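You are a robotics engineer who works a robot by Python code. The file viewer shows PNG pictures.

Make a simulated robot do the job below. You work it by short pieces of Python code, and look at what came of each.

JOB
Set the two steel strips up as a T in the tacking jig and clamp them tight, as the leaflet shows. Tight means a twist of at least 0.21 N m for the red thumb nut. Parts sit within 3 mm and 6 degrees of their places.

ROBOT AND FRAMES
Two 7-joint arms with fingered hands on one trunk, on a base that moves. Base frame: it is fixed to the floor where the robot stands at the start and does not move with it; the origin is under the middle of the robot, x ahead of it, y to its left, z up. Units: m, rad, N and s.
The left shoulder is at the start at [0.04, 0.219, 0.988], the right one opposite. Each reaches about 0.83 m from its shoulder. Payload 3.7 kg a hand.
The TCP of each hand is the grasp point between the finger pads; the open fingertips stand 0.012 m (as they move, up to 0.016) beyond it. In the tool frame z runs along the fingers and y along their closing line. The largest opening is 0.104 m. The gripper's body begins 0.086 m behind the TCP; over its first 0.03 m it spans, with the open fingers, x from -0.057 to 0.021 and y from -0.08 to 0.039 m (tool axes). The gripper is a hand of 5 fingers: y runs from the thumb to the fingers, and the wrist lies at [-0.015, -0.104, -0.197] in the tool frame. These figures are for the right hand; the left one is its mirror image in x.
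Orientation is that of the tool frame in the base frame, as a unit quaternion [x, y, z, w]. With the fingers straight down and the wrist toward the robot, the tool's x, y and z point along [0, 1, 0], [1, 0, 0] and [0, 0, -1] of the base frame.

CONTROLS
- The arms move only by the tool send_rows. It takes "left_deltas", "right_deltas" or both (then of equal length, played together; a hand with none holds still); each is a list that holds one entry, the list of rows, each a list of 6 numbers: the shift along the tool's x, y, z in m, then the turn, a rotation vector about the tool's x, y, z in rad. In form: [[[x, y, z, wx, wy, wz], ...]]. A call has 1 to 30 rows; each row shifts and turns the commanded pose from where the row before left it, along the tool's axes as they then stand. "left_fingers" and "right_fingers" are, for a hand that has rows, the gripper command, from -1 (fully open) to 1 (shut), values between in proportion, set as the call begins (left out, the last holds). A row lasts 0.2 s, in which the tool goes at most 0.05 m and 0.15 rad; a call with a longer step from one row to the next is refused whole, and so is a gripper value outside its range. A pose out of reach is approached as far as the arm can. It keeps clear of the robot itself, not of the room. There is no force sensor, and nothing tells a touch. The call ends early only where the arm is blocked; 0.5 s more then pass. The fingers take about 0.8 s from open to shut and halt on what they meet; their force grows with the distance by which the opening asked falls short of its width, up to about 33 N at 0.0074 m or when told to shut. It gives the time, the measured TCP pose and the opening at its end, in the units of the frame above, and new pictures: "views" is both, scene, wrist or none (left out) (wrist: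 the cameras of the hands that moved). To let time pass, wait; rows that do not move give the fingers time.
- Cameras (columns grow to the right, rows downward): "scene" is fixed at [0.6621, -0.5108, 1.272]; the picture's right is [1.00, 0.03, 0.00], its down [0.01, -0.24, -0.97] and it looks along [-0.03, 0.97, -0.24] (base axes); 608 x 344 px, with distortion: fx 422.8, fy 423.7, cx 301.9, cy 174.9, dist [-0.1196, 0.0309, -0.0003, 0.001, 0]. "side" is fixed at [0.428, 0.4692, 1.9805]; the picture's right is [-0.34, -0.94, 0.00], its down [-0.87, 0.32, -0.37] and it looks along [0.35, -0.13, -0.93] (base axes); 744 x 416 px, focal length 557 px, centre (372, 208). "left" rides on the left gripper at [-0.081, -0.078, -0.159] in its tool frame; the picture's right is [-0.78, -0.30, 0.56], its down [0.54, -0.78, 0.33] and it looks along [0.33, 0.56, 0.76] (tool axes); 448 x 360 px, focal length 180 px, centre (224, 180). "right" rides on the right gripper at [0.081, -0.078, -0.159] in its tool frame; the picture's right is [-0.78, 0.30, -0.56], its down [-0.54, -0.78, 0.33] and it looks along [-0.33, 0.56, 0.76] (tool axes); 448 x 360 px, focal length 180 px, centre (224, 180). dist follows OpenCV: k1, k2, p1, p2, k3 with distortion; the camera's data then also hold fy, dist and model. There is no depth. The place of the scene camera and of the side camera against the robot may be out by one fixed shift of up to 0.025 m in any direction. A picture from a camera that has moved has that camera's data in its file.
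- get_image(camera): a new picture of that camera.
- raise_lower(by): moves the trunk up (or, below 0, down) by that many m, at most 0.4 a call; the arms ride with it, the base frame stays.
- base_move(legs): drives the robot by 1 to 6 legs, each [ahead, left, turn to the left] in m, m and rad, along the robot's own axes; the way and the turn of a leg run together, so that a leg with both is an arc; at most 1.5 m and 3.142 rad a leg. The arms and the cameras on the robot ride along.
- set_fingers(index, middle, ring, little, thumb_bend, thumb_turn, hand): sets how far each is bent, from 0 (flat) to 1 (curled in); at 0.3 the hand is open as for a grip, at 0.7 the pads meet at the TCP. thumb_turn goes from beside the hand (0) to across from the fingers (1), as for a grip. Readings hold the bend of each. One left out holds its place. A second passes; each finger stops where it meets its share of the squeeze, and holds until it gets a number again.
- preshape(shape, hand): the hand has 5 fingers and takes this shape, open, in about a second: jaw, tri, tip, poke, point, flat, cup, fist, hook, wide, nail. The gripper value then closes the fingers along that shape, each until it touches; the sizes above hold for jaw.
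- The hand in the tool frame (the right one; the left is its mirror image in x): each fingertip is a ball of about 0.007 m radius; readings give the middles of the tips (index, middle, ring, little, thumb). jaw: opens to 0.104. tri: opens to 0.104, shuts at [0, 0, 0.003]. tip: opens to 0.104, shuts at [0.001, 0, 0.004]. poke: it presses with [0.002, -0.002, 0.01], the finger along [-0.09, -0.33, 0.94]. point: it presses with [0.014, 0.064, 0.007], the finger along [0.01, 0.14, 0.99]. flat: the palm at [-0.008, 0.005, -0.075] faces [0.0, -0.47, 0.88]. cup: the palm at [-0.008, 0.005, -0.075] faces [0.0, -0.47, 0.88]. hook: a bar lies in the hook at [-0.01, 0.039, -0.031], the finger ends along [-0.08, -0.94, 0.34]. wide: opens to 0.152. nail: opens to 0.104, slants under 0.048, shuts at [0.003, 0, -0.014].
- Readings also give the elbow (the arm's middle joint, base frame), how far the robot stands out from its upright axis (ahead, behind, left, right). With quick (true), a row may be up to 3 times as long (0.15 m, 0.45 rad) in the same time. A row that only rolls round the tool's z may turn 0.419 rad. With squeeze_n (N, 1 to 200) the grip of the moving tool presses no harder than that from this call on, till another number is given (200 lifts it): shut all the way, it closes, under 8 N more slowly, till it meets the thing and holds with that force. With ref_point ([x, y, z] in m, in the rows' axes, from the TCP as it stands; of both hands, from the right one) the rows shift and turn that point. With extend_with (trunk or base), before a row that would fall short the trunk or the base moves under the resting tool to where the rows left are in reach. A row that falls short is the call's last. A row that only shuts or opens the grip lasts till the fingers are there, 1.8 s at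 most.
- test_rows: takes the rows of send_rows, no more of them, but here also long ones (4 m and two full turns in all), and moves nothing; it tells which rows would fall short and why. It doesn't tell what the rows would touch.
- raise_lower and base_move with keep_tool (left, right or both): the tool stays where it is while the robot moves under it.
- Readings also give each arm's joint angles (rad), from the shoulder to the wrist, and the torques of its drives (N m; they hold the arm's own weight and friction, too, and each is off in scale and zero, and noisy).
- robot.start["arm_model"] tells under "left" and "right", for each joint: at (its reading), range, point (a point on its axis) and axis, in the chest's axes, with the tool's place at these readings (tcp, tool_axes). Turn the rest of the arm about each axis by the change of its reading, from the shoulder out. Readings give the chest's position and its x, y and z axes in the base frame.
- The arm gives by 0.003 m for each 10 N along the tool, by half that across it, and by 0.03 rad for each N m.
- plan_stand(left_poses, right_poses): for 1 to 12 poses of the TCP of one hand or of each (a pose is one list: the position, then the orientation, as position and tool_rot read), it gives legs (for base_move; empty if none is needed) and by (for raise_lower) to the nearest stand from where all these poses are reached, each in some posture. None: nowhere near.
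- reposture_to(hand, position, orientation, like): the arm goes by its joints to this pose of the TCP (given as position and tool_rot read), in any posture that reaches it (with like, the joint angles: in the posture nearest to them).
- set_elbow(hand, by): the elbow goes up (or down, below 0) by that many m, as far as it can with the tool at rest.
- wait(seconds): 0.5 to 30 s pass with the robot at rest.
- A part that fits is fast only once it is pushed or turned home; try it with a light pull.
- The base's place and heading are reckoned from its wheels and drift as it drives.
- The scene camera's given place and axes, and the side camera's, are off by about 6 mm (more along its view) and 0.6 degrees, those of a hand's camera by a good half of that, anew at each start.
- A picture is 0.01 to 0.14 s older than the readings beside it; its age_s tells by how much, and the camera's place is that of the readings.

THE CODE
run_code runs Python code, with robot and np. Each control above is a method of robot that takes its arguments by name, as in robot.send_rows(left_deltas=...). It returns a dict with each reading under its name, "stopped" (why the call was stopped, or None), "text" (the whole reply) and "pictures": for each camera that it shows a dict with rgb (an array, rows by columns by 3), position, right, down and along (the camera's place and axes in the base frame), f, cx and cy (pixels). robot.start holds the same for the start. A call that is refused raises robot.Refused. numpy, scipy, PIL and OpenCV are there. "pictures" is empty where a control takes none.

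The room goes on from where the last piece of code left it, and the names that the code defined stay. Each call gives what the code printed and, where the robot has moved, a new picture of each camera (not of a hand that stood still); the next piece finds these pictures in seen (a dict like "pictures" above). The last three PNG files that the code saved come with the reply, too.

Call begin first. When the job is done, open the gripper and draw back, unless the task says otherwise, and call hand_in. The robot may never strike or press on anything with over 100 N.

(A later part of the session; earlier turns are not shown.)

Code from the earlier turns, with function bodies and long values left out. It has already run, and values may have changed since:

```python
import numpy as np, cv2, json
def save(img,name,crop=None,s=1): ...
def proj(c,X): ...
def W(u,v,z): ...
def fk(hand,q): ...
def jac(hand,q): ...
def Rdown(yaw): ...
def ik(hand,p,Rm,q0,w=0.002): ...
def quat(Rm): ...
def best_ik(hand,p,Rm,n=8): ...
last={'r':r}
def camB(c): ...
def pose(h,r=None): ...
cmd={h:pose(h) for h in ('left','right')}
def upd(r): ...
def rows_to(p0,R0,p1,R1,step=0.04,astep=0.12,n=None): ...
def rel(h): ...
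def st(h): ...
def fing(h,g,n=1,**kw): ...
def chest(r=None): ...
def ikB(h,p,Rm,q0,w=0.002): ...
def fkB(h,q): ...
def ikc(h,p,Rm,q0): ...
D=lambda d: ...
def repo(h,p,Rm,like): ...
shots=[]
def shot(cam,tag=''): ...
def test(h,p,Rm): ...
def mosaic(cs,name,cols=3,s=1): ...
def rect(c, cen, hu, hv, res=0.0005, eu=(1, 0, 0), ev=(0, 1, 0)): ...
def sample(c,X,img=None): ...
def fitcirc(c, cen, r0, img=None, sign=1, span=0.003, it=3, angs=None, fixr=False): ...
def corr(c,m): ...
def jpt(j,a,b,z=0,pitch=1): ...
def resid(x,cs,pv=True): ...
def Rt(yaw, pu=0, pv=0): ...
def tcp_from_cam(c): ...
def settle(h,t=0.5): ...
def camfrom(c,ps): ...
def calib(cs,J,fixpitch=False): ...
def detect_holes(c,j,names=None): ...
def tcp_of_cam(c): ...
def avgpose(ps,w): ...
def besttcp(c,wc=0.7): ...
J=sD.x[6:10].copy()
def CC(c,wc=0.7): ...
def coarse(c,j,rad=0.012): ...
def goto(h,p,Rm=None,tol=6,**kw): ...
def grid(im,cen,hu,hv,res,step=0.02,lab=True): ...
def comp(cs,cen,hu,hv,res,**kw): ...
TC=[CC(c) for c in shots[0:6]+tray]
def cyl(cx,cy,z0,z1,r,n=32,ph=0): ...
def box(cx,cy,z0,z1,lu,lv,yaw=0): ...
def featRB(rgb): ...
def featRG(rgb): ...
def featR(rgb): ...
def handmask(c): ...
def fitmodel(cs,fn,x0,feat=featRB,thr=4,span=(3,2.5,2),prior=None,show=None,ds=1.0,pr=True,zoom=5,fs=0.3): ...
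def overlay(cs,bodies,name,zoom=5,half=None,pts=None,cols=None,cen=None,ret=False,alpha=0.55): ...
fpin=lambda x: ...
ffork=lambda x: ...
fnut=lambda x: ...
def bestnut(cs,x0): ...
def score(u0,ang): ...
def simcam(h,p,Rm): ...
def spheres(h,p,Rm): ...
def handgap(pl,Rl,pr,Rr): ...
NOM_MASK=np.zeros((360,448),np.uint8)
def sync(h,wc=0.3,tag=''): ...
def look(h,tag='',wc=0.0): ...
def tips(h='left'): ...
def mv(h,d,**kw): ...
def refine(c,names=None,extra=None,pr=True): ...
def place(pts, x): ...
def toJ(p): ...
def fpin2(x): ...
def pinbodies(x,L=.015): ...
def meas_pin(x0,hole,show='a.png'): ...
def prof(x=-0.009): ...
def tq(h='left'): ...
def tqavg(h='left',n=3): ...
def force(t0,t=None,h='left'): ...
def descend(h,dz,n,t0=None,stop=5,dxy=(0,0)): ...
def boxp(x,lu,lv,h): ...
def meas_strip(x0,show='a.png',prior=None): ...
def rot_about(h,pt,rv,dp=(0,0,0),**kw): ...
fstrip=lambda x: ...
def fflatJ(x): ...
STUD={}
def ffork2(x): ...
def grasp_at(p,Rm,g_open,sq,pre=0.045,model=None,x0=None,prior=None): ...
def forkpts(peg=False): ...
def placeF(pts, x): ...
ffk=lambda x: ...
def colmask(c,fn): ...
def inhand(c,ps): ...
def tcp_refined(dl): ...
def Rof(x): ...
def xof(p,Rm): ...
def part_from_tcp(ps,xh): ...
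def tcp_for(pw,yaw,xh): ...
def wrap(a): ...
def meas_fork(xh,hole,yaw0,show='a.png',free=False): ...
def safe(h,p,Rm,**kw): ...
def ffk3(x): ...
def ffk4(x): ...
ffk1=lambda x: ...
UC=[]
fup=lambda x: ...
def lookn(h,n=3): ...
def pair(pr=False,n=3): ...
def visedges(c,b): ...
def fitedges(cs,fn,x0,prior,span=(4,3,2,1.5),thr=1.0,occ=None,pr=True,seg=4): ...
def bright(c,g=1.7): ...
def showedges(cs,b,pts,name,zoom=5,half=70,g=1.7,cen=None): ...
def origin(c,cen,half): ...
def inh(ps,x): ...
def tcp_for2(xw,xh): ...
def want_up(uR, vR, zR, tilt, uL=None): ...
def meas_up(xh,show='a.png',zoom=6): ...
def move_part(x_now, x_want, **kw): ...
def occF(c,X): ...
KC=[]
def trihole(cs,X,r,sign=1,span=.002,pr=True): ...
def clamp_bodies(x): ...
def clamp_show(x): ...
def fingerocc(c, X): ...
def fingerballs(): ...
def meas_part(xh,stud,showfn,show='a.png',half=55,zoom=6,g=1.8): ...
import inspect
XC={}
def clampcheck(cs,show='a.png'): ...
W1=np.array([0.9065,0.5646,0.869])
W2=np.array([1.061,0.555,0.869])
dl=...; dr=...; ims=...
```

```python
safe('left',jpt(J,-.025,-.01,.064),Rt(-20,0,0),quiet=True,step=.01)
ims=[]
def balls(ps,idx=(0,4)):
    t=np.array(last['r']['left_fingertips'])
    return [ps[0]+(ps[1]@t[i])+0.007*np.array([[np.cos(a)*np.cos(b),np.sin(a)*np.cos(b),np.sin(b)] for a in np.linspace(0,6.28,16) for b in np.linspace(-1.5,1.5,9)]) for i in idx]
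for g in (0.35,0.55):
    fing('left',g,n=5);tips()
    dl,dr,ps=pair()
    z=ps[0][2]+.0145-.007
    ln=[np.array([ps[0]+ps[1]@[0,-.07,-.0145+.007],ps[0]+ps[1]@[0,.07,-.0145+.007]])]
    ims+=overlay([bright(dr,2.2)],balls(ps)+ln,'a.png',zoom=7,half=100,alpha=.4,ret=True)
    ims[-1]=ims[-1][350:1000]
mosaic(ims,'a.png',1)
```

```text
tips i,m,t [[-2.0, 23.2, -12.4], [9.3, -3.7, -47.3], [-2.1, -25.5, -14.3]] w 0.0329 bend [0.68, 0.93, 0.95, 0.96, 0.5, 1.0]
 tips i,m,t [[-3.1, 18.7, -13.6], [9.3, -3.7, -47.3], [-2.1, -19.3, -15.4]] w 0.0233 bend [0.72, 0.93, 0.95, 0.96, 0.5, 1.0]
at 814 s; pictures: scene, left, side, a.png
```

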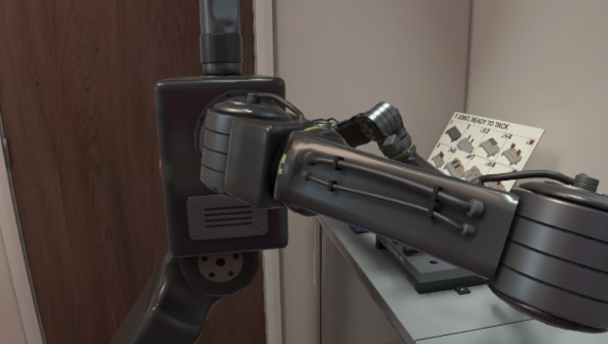

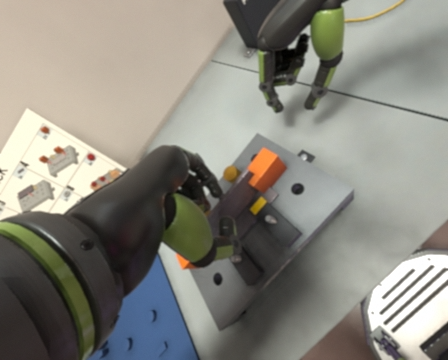

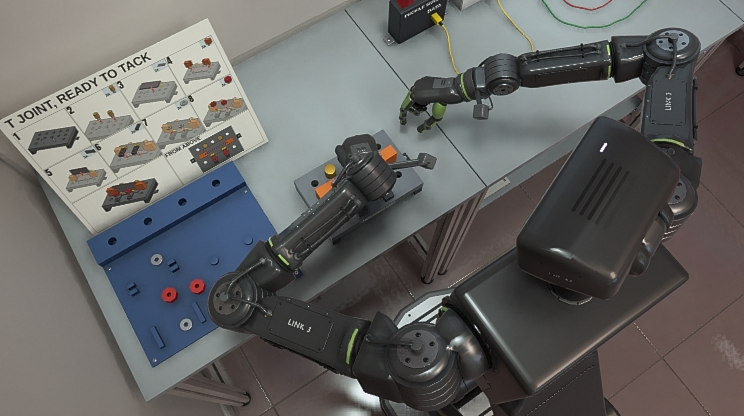

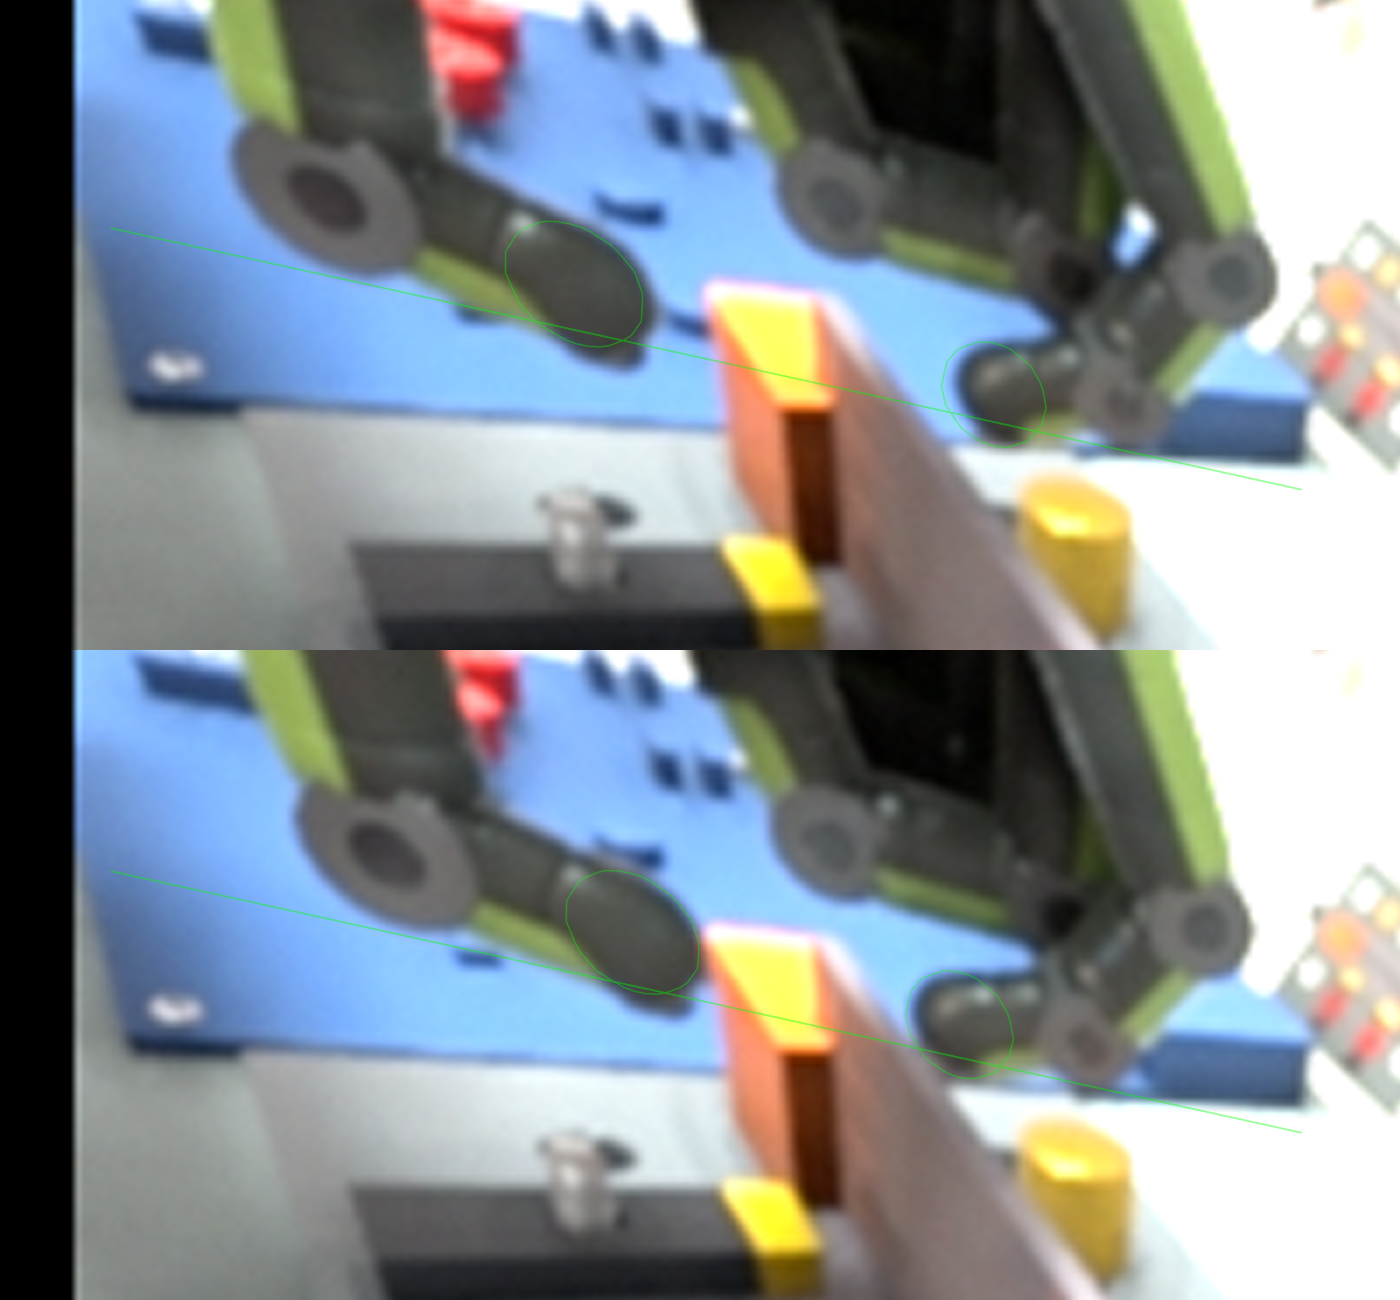

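```python
safe('left',jpt(J,-.025,-.01,.10),Rt(-20,0,0),quiet=True,left_fingers=0.35)
safe('left',[.92,.45,1.0],D(-28),quiet=True)
WC=[]
for p,yaw in (([.9065,.5646,.93],-28),([.93,.58,.915],-5),([.95,.55,.915],-40),([1.061,.555,.93],-20),([1.08,.575,.915],0),([1.09,.54,.925],-35)):
    safe('left',p,D(yaw),quiet=True);WC.append(sync('left'));st('left')
fw=lambda x:[cyl(x[0],x[1],x[2]-.003,x[2],x[3])]
xw1=fitmodel(WC,fw,np.r_[W1,.012],show='a.png',zoom=8)
xw2=fitmodel(WC[1:],fw,np.r_[W2,.012],show='b.png',zoom=8)
```

```text
left p [0.9075 0.5623 0.9287] err mm [ 0.1 -0.5  0.1] deg [-0.08  0.02  0.02] w 0.0331 elb [0.54 0.57 1.21] q [ 0.91  1.74 -1.21  1.63  2.15 -0.78 -0.86]
left p [0.9291 0.5812 0.915 ] err mm [-1.1  0.2 -0.1] deg [-0.1   0.01 -0.07] w 0.0331 elb [0.55 0.57 1.21] q [ 0.8   1.72 -1.15  1.68  1.79 -0.59 -0.22]
left p [0.9491 0.5508 0.9148] err mm [-1.2  0.4 -0. ] deg [-0.13 -0.03  0.06] w 0.0331 elb [0.59 0.57 1.17] q [ 0.89  1.54 -1.1   1.44  2.14 -0.96 -1.04]
left p [1.0597 0.5554 0.9305] err mm [-1.   0.3  0.4] deg [-0.02 -0.02 -0.03] w 0.0331 elb [0.68 0.55 1.15] q [ 1.15  1.25 -1.17  1.18  1.78 -0.95 -0.58]
left p [1.0809 0.575  0.9154] err mm [-0.4  0.1  0.3] deg [-0.03 -0.04  0.02] w 0.0331 elb [0.68 0.55 1.14] q [ 1.16  1.23 -1.23  1.2   1.5  -0.83 -0.07]
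left p [1.0897 0.5386 0.9247] err mm [-0.1 -0.   0.2] deg [-0.07  0.   -0.01] w 0.0331 elb [0.73 0.53 1.13] q [ 1.18  1.06 -1.08  0.89  1.85 -1.14 -0.95]
[0.906  0.5637 0.873  0.0123] n 199 med px 0.14
[1.0616 0.5561 0.8703 0.0125] n 176 med px 0.22
at 830 s; pictures: scene, left, side, a.png, b.png
```

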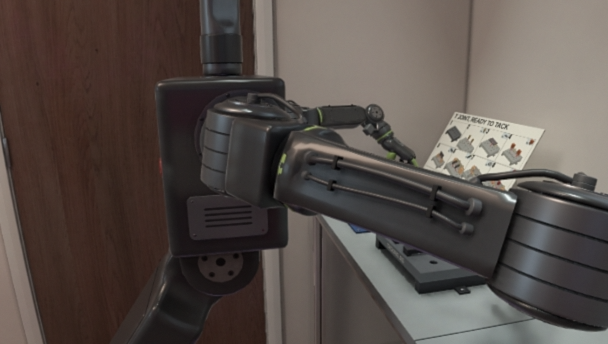

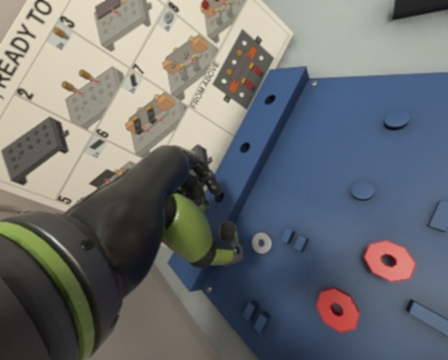

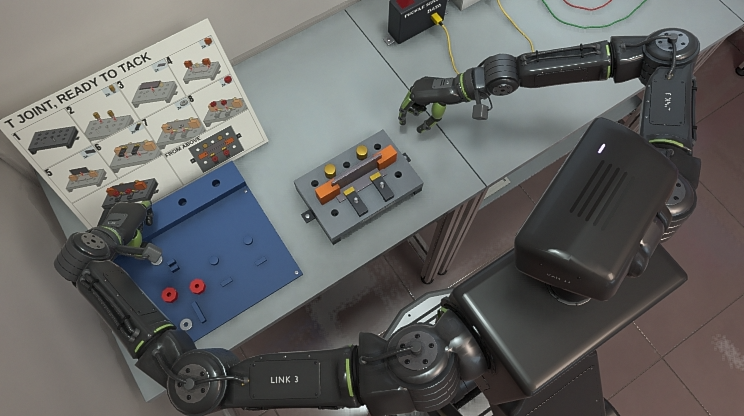

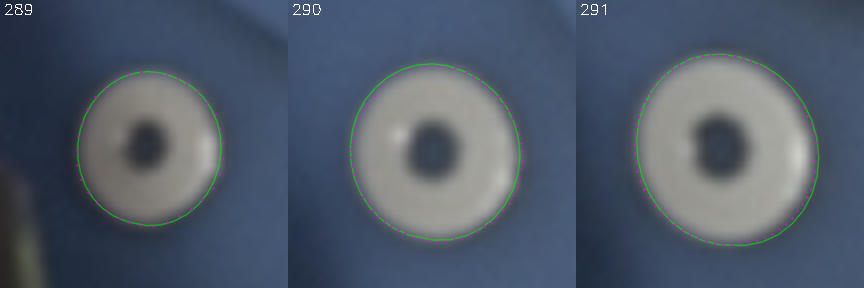

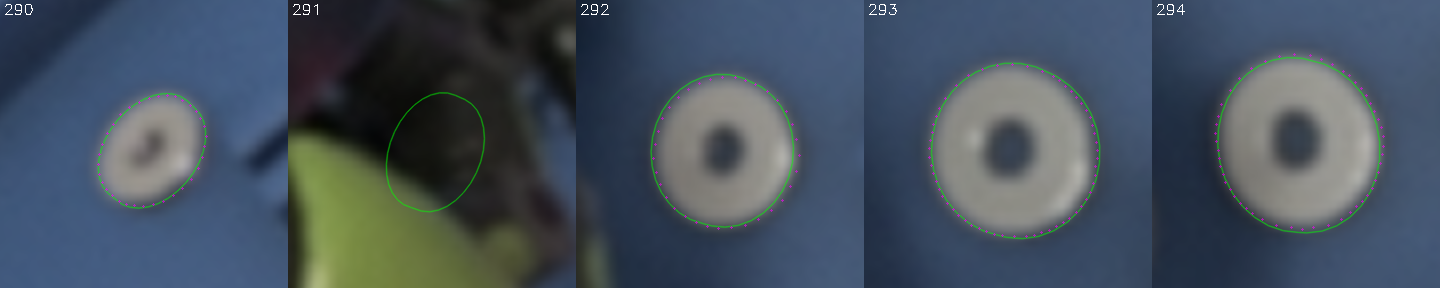

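```python
def reuse(i):
    d=CC(shots[i],0.3);d['mask']=NOM_MASK;return d
ALLT=WC+[reuse(257),reuse(262)]+list(TC)+list(KC)+list(UC)
print(len(ALLT))
def vis(cs,p):
    o=[]
    for c in cs:
        if c['cam']!='left': continue
        if (np.array(p)-c['position'])@c['along']<.05: continue
        q=proj(c,np.array(p))[0];m=handmask(c)
        if 20<q[0]<428 and 20<q[1]<340 and not m[int(q[1]),int(q[0])] and np.linalg.norm(np.array(p)-c['position'])<.36: o.append(c)
    return o
v1=vis(ALLT,W1);v2=vis(ALLT,W2)
xw1=fitmodel(v1,fw,np.r_[W1,.012],show='a.png',zoom=8)
xw2=fitmodel(v2,fw,np.r_[W2,.012],show='b.png',zoom=8)
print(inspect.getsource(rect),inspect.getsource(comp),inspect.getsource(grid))
```

```text
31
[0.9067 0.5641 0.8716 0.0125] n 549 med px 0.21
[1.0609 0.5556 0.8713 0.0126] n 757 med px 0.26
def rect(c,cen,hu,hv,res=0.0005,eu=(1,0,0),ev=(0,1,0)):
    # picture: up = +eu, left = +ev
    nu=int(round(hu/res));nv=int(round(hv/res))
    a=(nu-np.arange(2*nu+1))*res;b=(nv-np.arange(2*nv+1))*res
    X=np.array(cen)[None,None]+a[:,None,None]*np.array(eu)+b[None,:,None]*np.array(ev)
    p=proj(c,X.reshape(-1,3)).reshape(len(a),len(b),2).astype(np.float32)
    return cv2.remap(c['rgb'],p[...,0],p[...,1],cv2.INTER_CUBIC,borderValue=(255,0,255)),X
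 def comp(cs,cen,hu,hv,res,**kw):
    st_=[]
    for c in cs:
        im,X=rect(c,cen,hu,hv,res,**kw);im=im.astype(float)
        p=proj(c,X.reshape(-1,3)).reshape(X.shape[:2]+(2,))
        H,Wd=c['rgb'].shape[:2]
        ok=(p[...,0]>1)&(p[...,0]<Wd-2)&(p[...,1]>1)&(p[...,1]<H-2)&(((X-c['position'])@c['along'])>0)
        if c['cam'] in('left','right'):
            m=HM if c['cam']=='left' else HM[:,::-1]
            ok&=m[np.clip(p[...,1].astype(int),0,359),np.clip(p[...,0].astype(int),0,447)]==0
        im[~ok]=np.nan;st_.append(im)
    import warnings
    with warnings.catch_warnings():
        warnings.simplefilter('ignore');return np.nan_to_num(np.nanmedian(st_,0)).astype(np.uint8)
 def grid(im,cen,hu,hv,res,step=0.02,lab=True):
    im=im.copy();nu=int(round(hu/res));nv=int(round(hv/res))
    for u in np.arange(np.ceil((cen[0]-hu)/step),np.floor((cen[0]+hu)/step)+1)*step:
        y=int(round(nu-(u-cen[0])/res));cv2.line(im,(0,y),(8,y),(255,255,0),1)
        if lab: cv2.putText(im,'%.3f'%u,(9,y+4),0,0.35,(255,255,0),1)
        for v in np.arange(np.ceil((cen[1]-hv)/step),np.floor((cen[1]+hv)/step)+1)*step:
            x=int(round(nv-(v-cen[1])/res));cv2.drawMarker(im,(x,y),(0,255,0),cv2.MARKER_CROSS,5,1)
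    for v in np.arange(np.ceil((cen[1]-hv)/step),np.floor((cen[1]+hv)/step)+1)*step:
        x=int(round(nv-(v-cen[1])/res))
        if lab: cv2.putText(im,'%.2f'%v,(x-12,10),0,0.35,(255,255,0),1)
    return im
at 830 s; pictures: a.png, b.png
```

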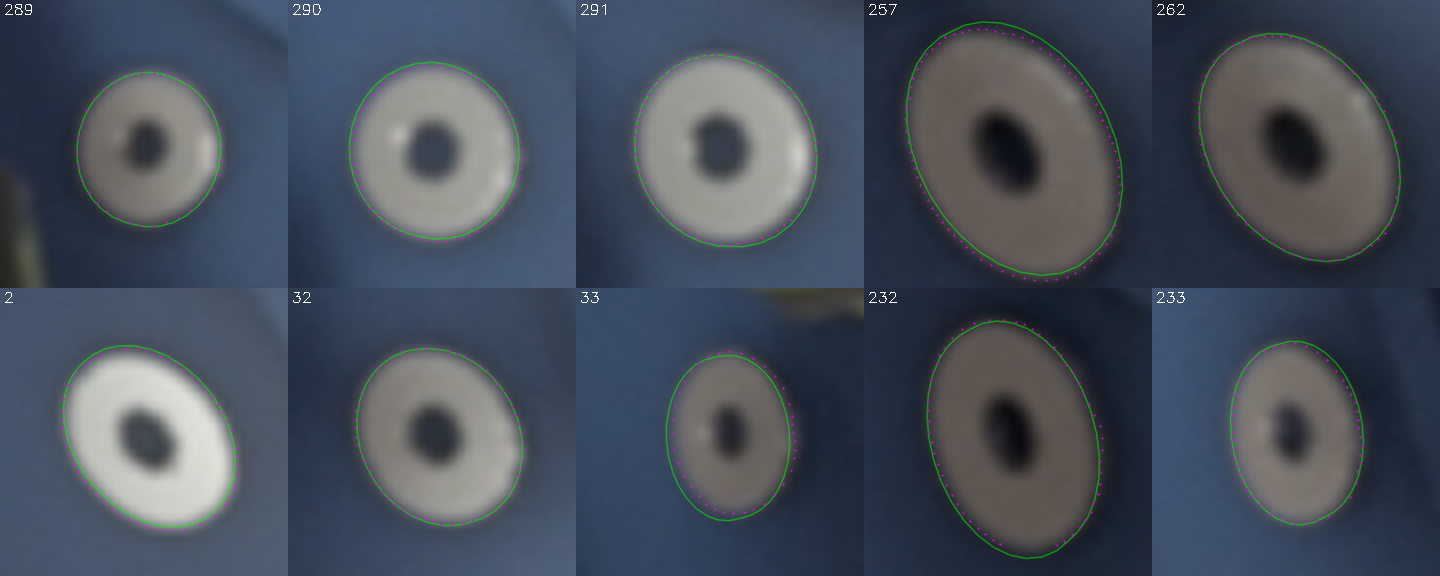

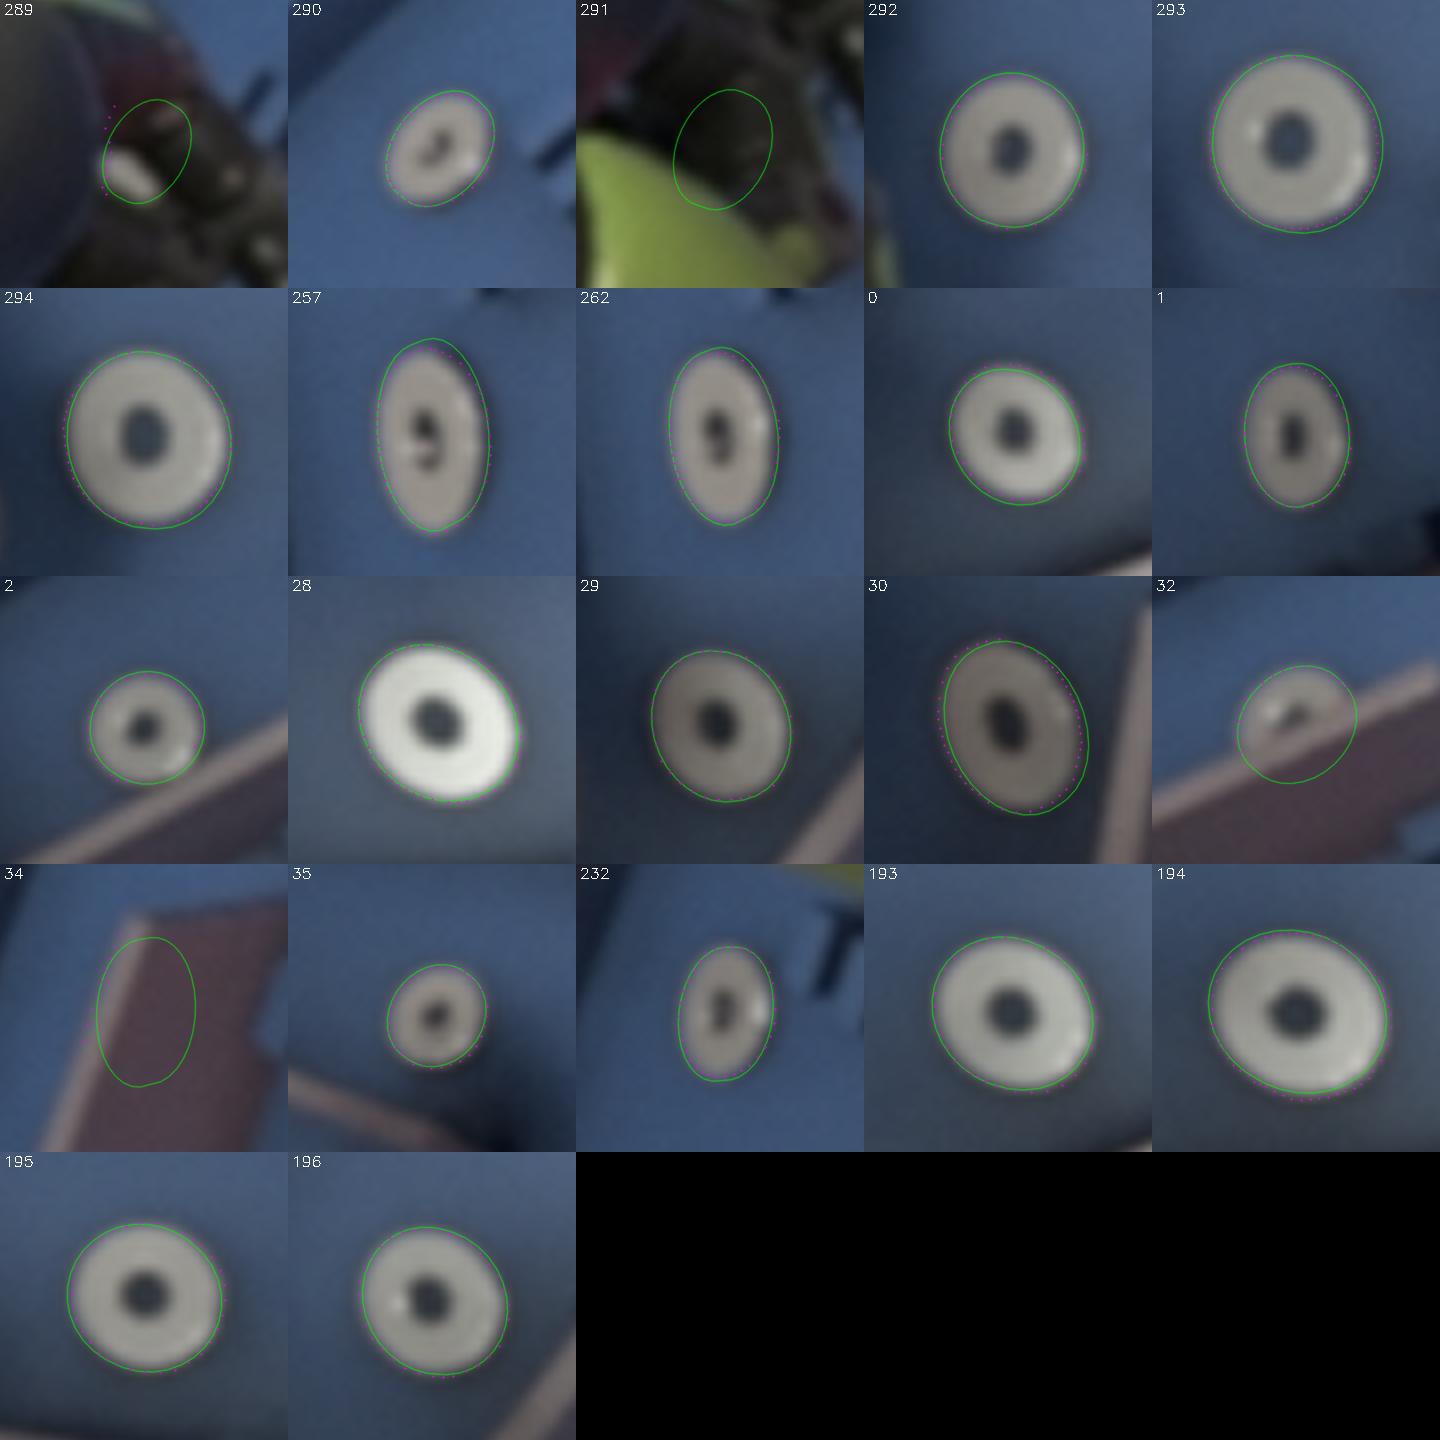

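```python
fw5=lambda x:[cyl(x[0],x[1],x[4],x[2],x[3])]
v2=[c for c in v2 if c['id'] not in (289,291,32,34,35,2)]
a=fitmodel(v1,fw5,np.r_[xw1,.868],zoom=8)
b=fitmodel(v2,fw5,np.r_[xw2,.868],zoom=8)
cen=[1.0,.55,.869]
im=comp(WC+[reuse(257),reuse(262)],cen,.14,.1,.0003)
im=np.clip(im.astype(float)*1.5,0,255).astype(np.uint8)
save(grid(im,cen,.14,.1,.0003),'a.png')
ims=overlay([bright(c,2.2) for c in (reuse(257),reuse(232),reuse(233))],[cyl(a[0],a[1],a[4],a[4],a[3])],'b.png',zoom=10,half=22,alpha=.15,ret=True)+overlay([bright(c,2.2) for c in (reuse(257),reuse(232),reuse(290))],[cyl(b[0],b[1],b[4],b[4],b[3])],'b.png',zoom=10,half=22,alpha=.15,ret=True)
mosaic(ims,'b.png',3)
```

```text
[0.9067 0.5641 0.8715 0.0125 0.8687] n 549 med px 0.21
[1.0609 0.5555 0.8712 0.0126 0.8684] n 662 med px 0.27
at 830 s; pictures: a.png, b.png
```

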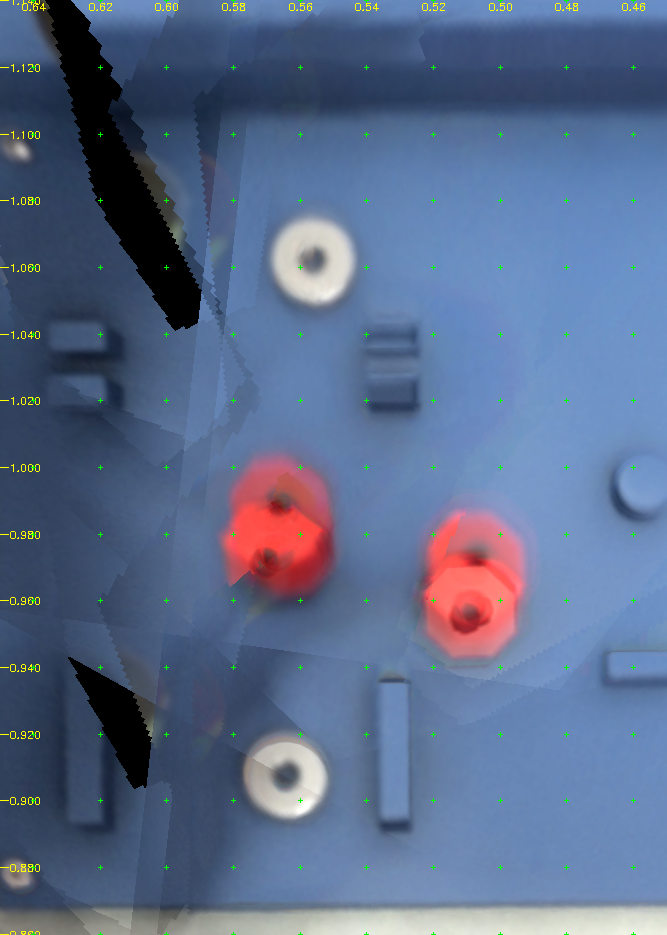

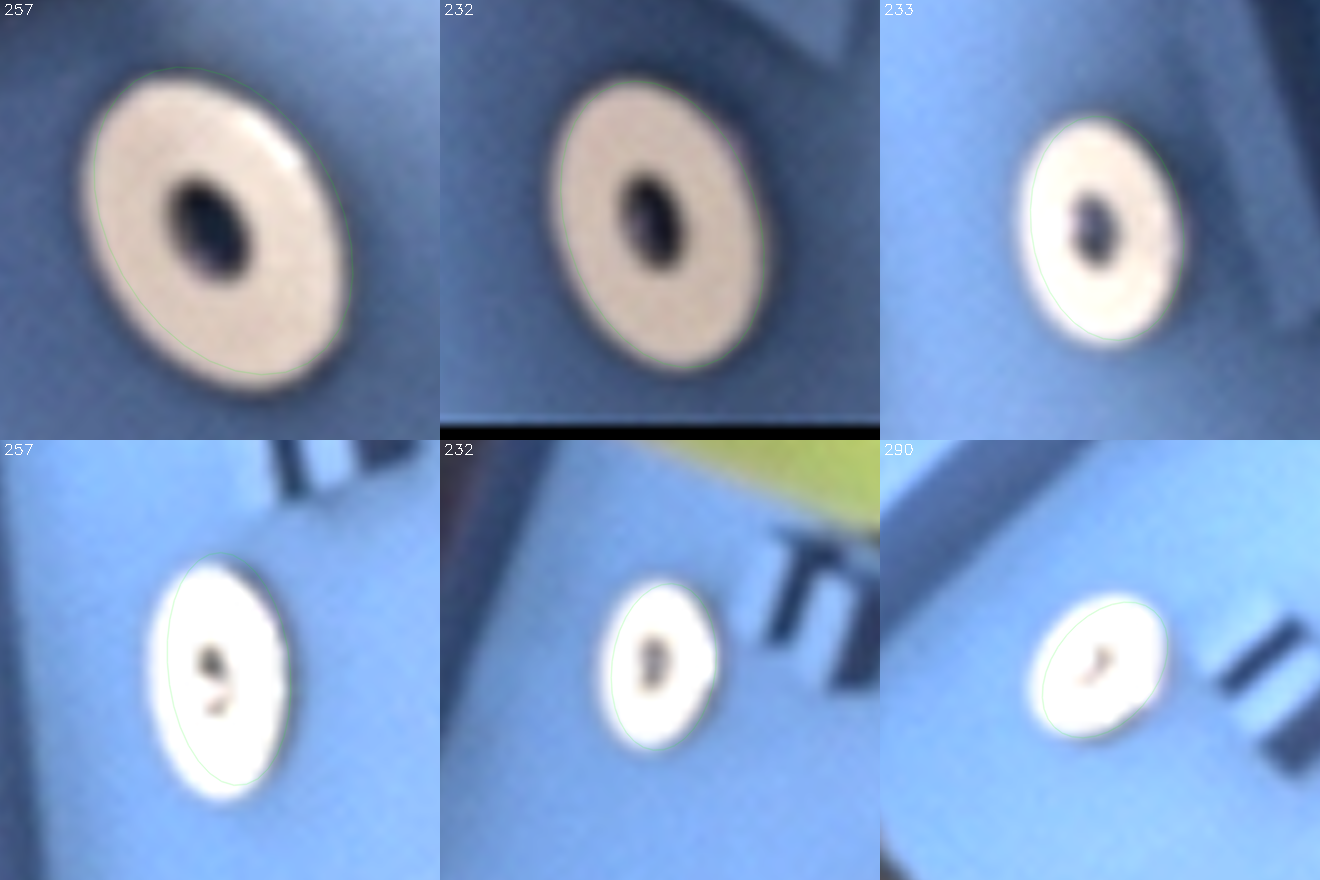

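```python
W1=np.array([.9067,.5641,.8715]);W2=np.array([1.0609,.5555,.8713])
Rg=D(-22);MID=np.array([-.0025,-.0005,0])
gw=np.r_[W1[:2],0]-Rg@MID
safe('left',[1.0,.55,.94],Rg,quiet=True)
safe('left',[gw[0],gw[1],.925],Rg,quiet=True,left_fingers=0.35);sync('left')
goto('left',[gw[0],gw[1],.89],Rg,step=.008,quiet=True);sync('left')
goto('left',[gw[0],gw[1],.872],Rg,step=.004,quiet=True);d=sync('left');st('left');tips()
print('err',np.round((d['best'][0]-[gw[0],gw[1],.872])*1000,1))
a=fitmodel([d],lambda x:[cyl(x[0],x[1],.8686,.8715,.0125)],W1[:2])
overlay([bright(d,1.8)],balls(d['best'])+[cyl(*W1[:2],.8686,.8715,.0125)],'a.png',zoom=7,half=70,alpha=.4)
```

```text
left p [0.9071 0.5662 0.8719] err mm [-0.7  0.6 -0.3] deg [-0.05  0.05  0.07] w 0.0331 elb [0.56 0.57 1.2 ] q [ 0.88  1.69 -1.35  1.62  2.14 -0.58 -0.82]
 tips i,m,t [[-1.9, 23.8, -13.6], [9.3, -3.7, -47.3], [-2.7, -25.2, -14.3]] w 0.0331 bend [0.69, 0.93, 0.95, 0.96, 0.5, 1.0]
err [-0.3 -0.8  0.2]
[0.9058 0.5634] n 47 med px 0.1
at 836 s; pictures: scene, left, side, a.png
```

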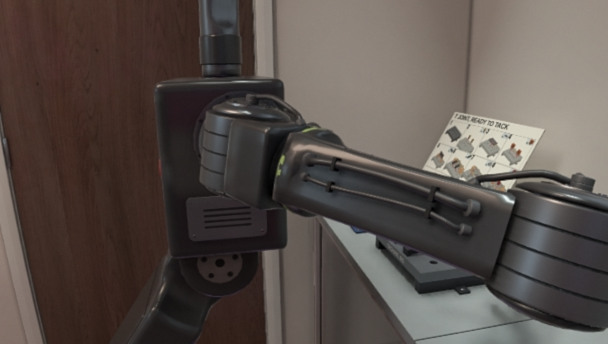

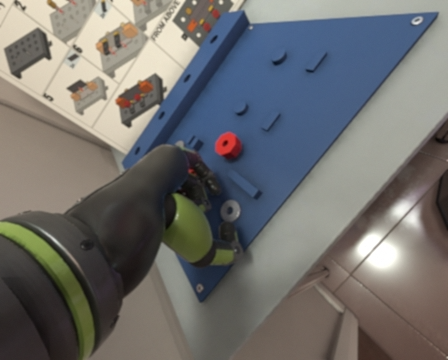

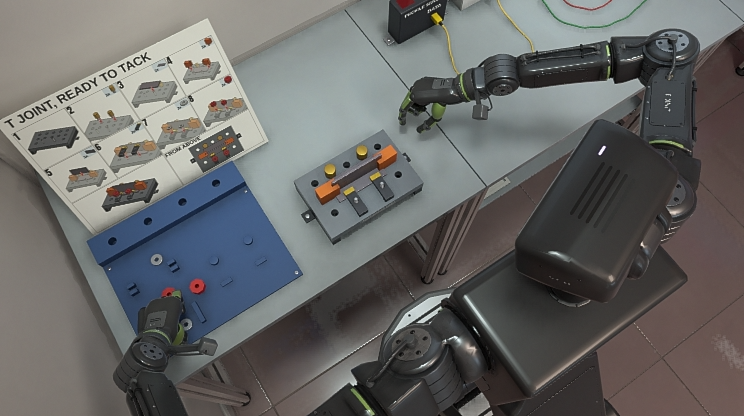

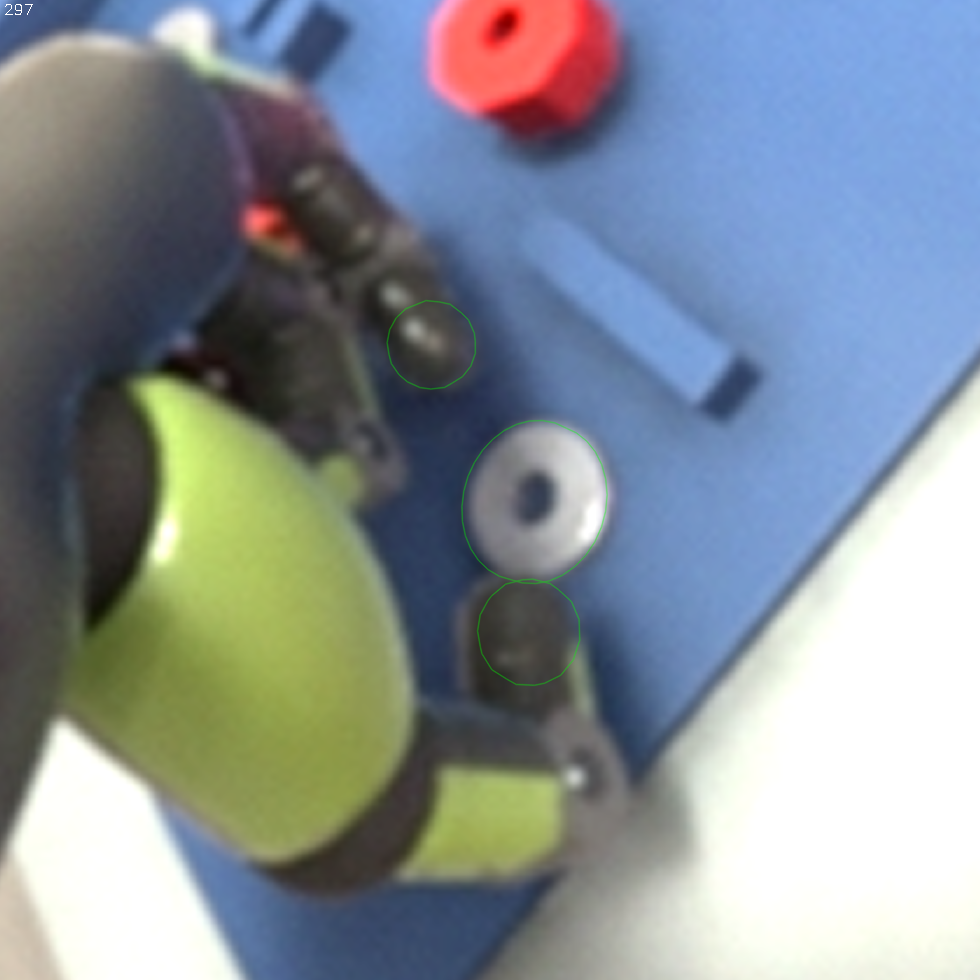

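```python
mv('left',(-.0005,0,-.004),step=.002,quiet=True)
t0=tqavg()
hit=descend('left',.0015,8,t0,stop=1.8)
d=look('left');st('left');tips()
a=fitmodel([d],lambda x:[cyl(x[0],x[1],.8686,.8715,.0125)],W1[:2])
print('washer in tool',np.round(d['best'][1].T@(np.r_[a,.870]-d['best'][0])*1000,1))
overlay([bright(d,1.8)],balls(d['best'])+[cyl(*a,.8686,.8715,.0125)],'a.png',zoom=7,half=70,alpha=.4)
```

```text
cmd z 0.8667 meas z 0.8672 err [0.1 0.  0.5] F [-0.6 -0.2  1.2]
  cmd z 0.8652 meas z 0.8655 err [-0.8 -0.1  0.3] F [-1.   0.   0.9]
  cmd z 0.8637 meas z 0.8640 err [ 0.2 -0.2  0.3] F [ 0.1 -0.3 -0. ]
  cmd z 0.8622 meas z 0.8623 err [-0.7 -0.9  0.1] F [-0.3  0.1  0.4]
  cmd z 0.8607 meas z 0.8610 err [ 0.7 -1.6  0.3] F [ 0.4 -0.2 -0. ]
  cmd z 0.8592 meas z 0.8603 err [-1.5 -0.3  1.1] F [ 1.2 -0.1 -1.5]
  cmd z 0.8577 meas z 0.8599 err [-1.7 -0.2  2.2] F [ 0.6 -0.   1.7]
  cmd z 0.8562 meas z 0.8600 err [-1.8 -0.7  3.8] F [-0.5 -0.   4.4]
left p [0.9055 0.5648 0.86  ] err mm [-1.8 -0.7  3.8] deg [-0.15 -0.   -0.02] w 0.0345 elb [0.56 0.58 1.2 ] q [ 0.87  1.67 -1.37  1.6   2.17 -0.55 -0.86]
 tips i,m,t [[-1.9, 23.8, -13.6], [9.3, -3.7, -47.3], [-2.7, -25.2, -14.3]] w 0.0345 bend [0.69, 0.93, 0.95, 0.96, 0.5, 1.0]
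[0.9062 0.564 ] n 23 med px 0.08
washer in tool [ -1.1   0.  -10.3]
at 843 s; pictures: scene, left, side, a.png
```

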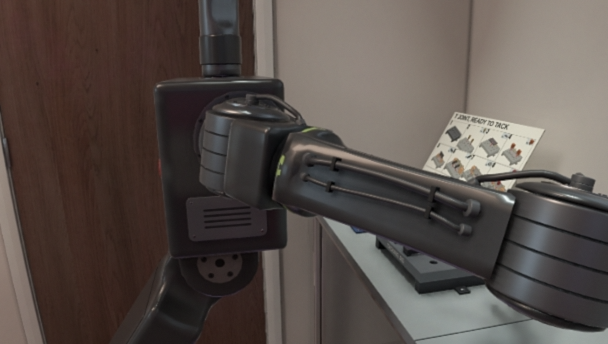

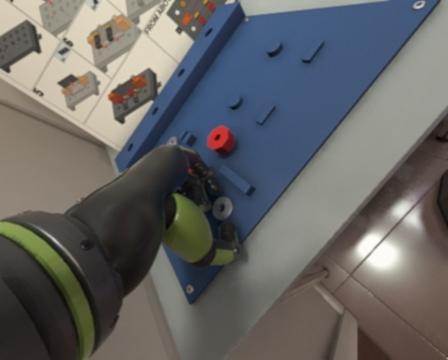

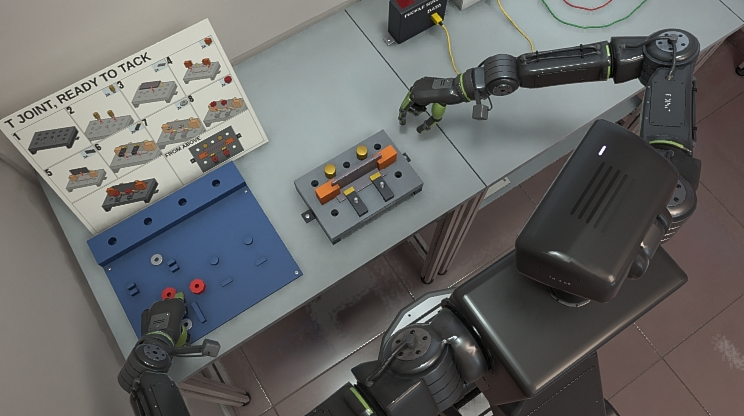

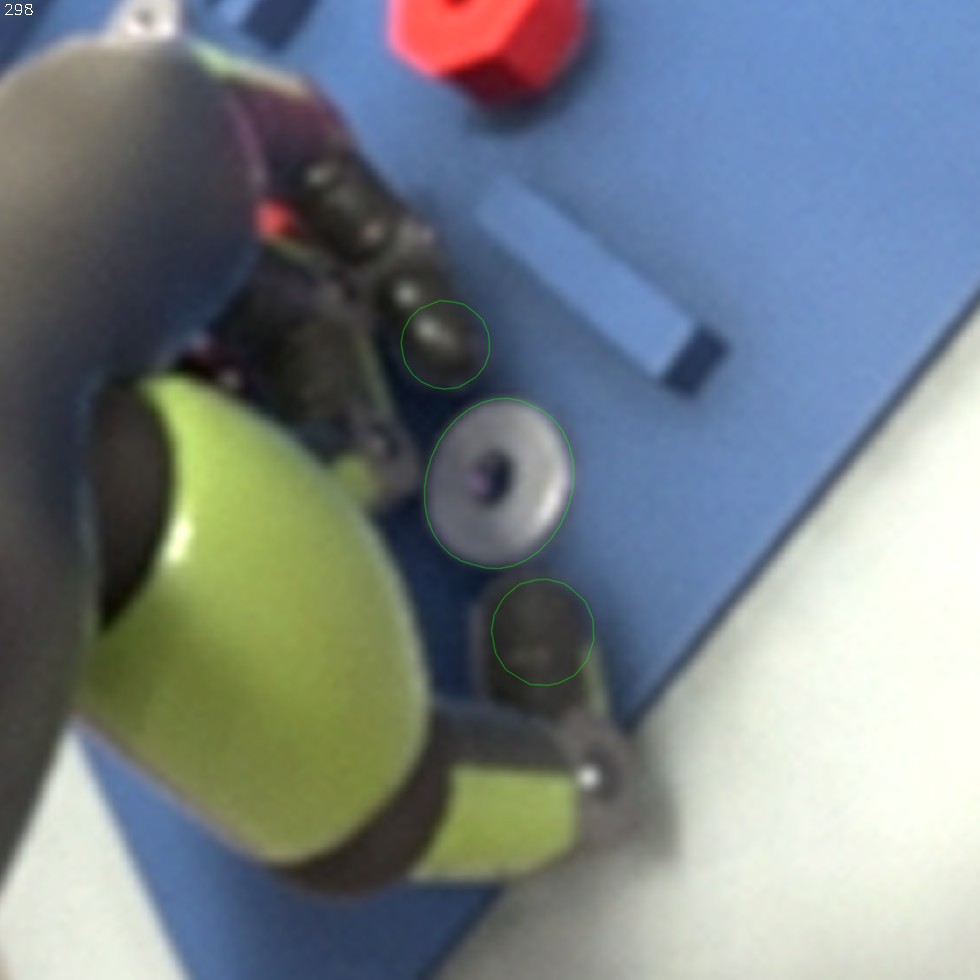

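```python
mv('left',(0,0,.005),step=.002,quiet=True)
mv('left',Rg@[.001,0,0],step=.002,quiet=True)
def washer_tool(d,W):
    a=fitmodel([d],lambda x:[cyl(x[0],x[1],W[2]-.003,W[2],.0125)],W[:2],pr=False)
    t=d['best'][1].T@(np.r_[a,W[2]-.0015]-d['best'][0]);print('washer',np.round(a,4),'in tool',np.round(t*1000,1));return a,t
goto('left',np.r_[cmd['left'][0][:2],.8587],Rg,step=.002,quiet=True);settle('left')
d=look('left');st('left');a,t=washer_tool(d,W1);print(force(t0))
if abs(t[0]+.0025)<.0012:
    fing('left',1,squeeze_n=5);settle('left');st('left');tips()
    d=look('left');a,t=washer_tool(d,W1)
overlay([bright(d,1.8)],balls(d['best'])+[cyl(*a,.8686,.8715,.0125)],'a.png',zoom=9,half=50,alpha=.3)
```

```text
left p [0.9091 0.5659 0.8593] err mm [ 1.4 -0.6  0.6] deg [-0.05 -0.15 -0.3 ] w 0.0343 elb [0.56 0.58 1.2 ] q [ 0.87  1.67 -1.38  1.59  2.2  -0.55 -0.89]
washer [0.9078 0.5644] in tool [ -2.8  -1.2 -10.7]
[ 0.5195 -0.0949 -0.4259]
left p [0.9083 0.5656 0.8596] err mm [ 0.6 -0.9  0.9] deg [-0.05 -0.15 -0.3 ] w 0.0175 elb [0.56 0.58 1.2 ] q [ 0.87  1.67 -1.37  1.59  2.2  -0.55 -0.89]
 tips i,m,t [[-3.8, 15.7, -12.4], [9.1, -2.9, -56.5], [-3.1, -18.0, -15.0]] w 0.0175 bend [0.72, 0.99, 1.0, 1.0, 0.5, 1.0]
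washer [0.906 0.563] in tool [ -3.4  -1.6 -10. ]
at 847 s; pictures: scene, left, side, a.png
```

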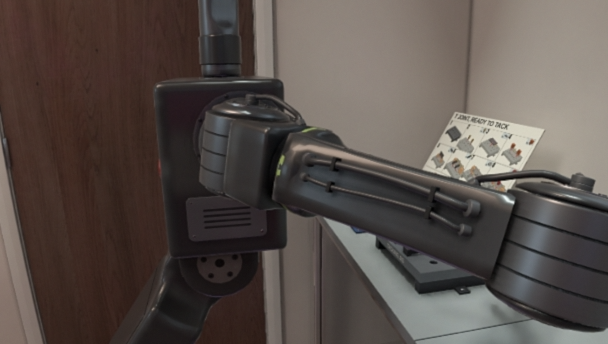

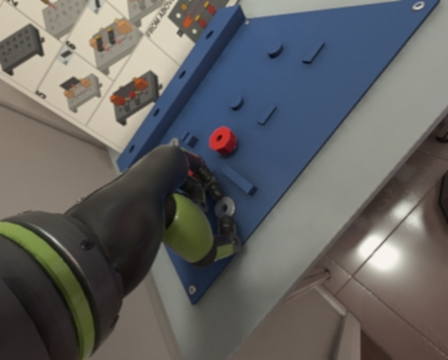

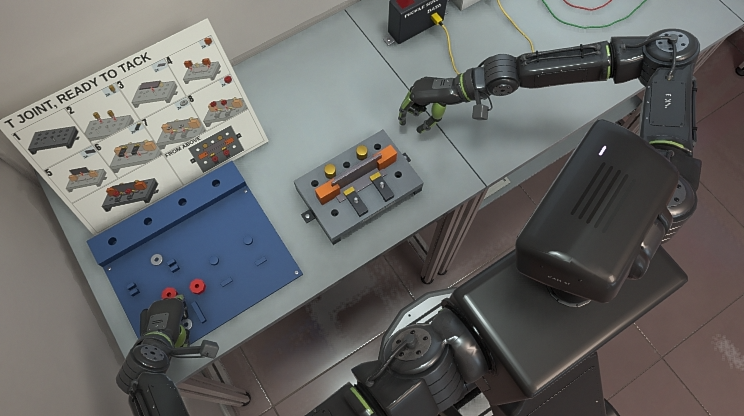

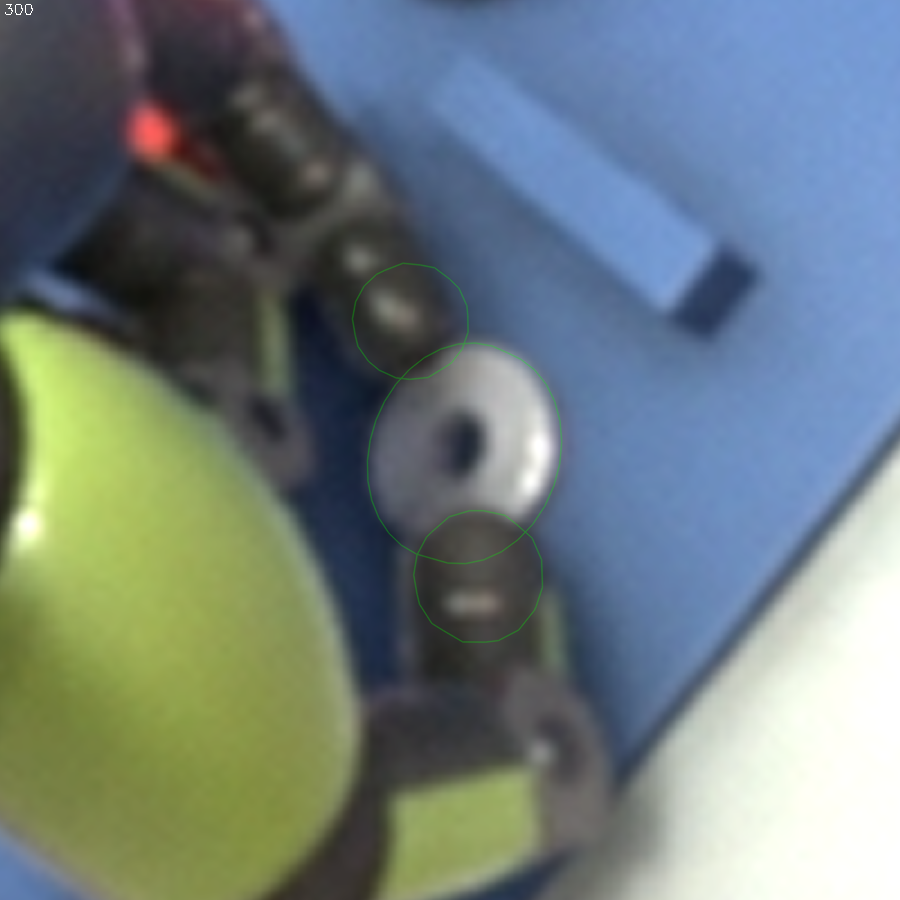

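```python
mv('left',(0,0,.008),step=.004,quiet=True);settle('left');d1=look('left');tips()
mv('left',(0,0,.024),step=.008,quiet=True);settle('left');d2=look('left');tips()
ims=[]
for d in (d1,d2):
    ims+=overlay([bright(d,1.8)],balls(d['best']),'a.png',zoom=9,half=40,alpha=.2,ret=True)
mosaic(ims,'a.png',2)
```

```text
tips i,m,t [[-3.8, 15.7, -12.4], [9.1, -2.9, -56.5], [-3.1, -18.0, -15.0]] w 0.0168 bend [0.72, 0.99, 1.0, 1.0, 0.5, 1.0]
 tips i,m,t [[-2.8, 14.8, -12.7], [8.8, -3.2, -56.9], [-3.1, -18.0, -15.0]] w 0.0167 bend [0.73, 0.99, 1.0, 1.0, 0.5, 1.0]
at 850 s; pictures: scene, left, side, a.png
```

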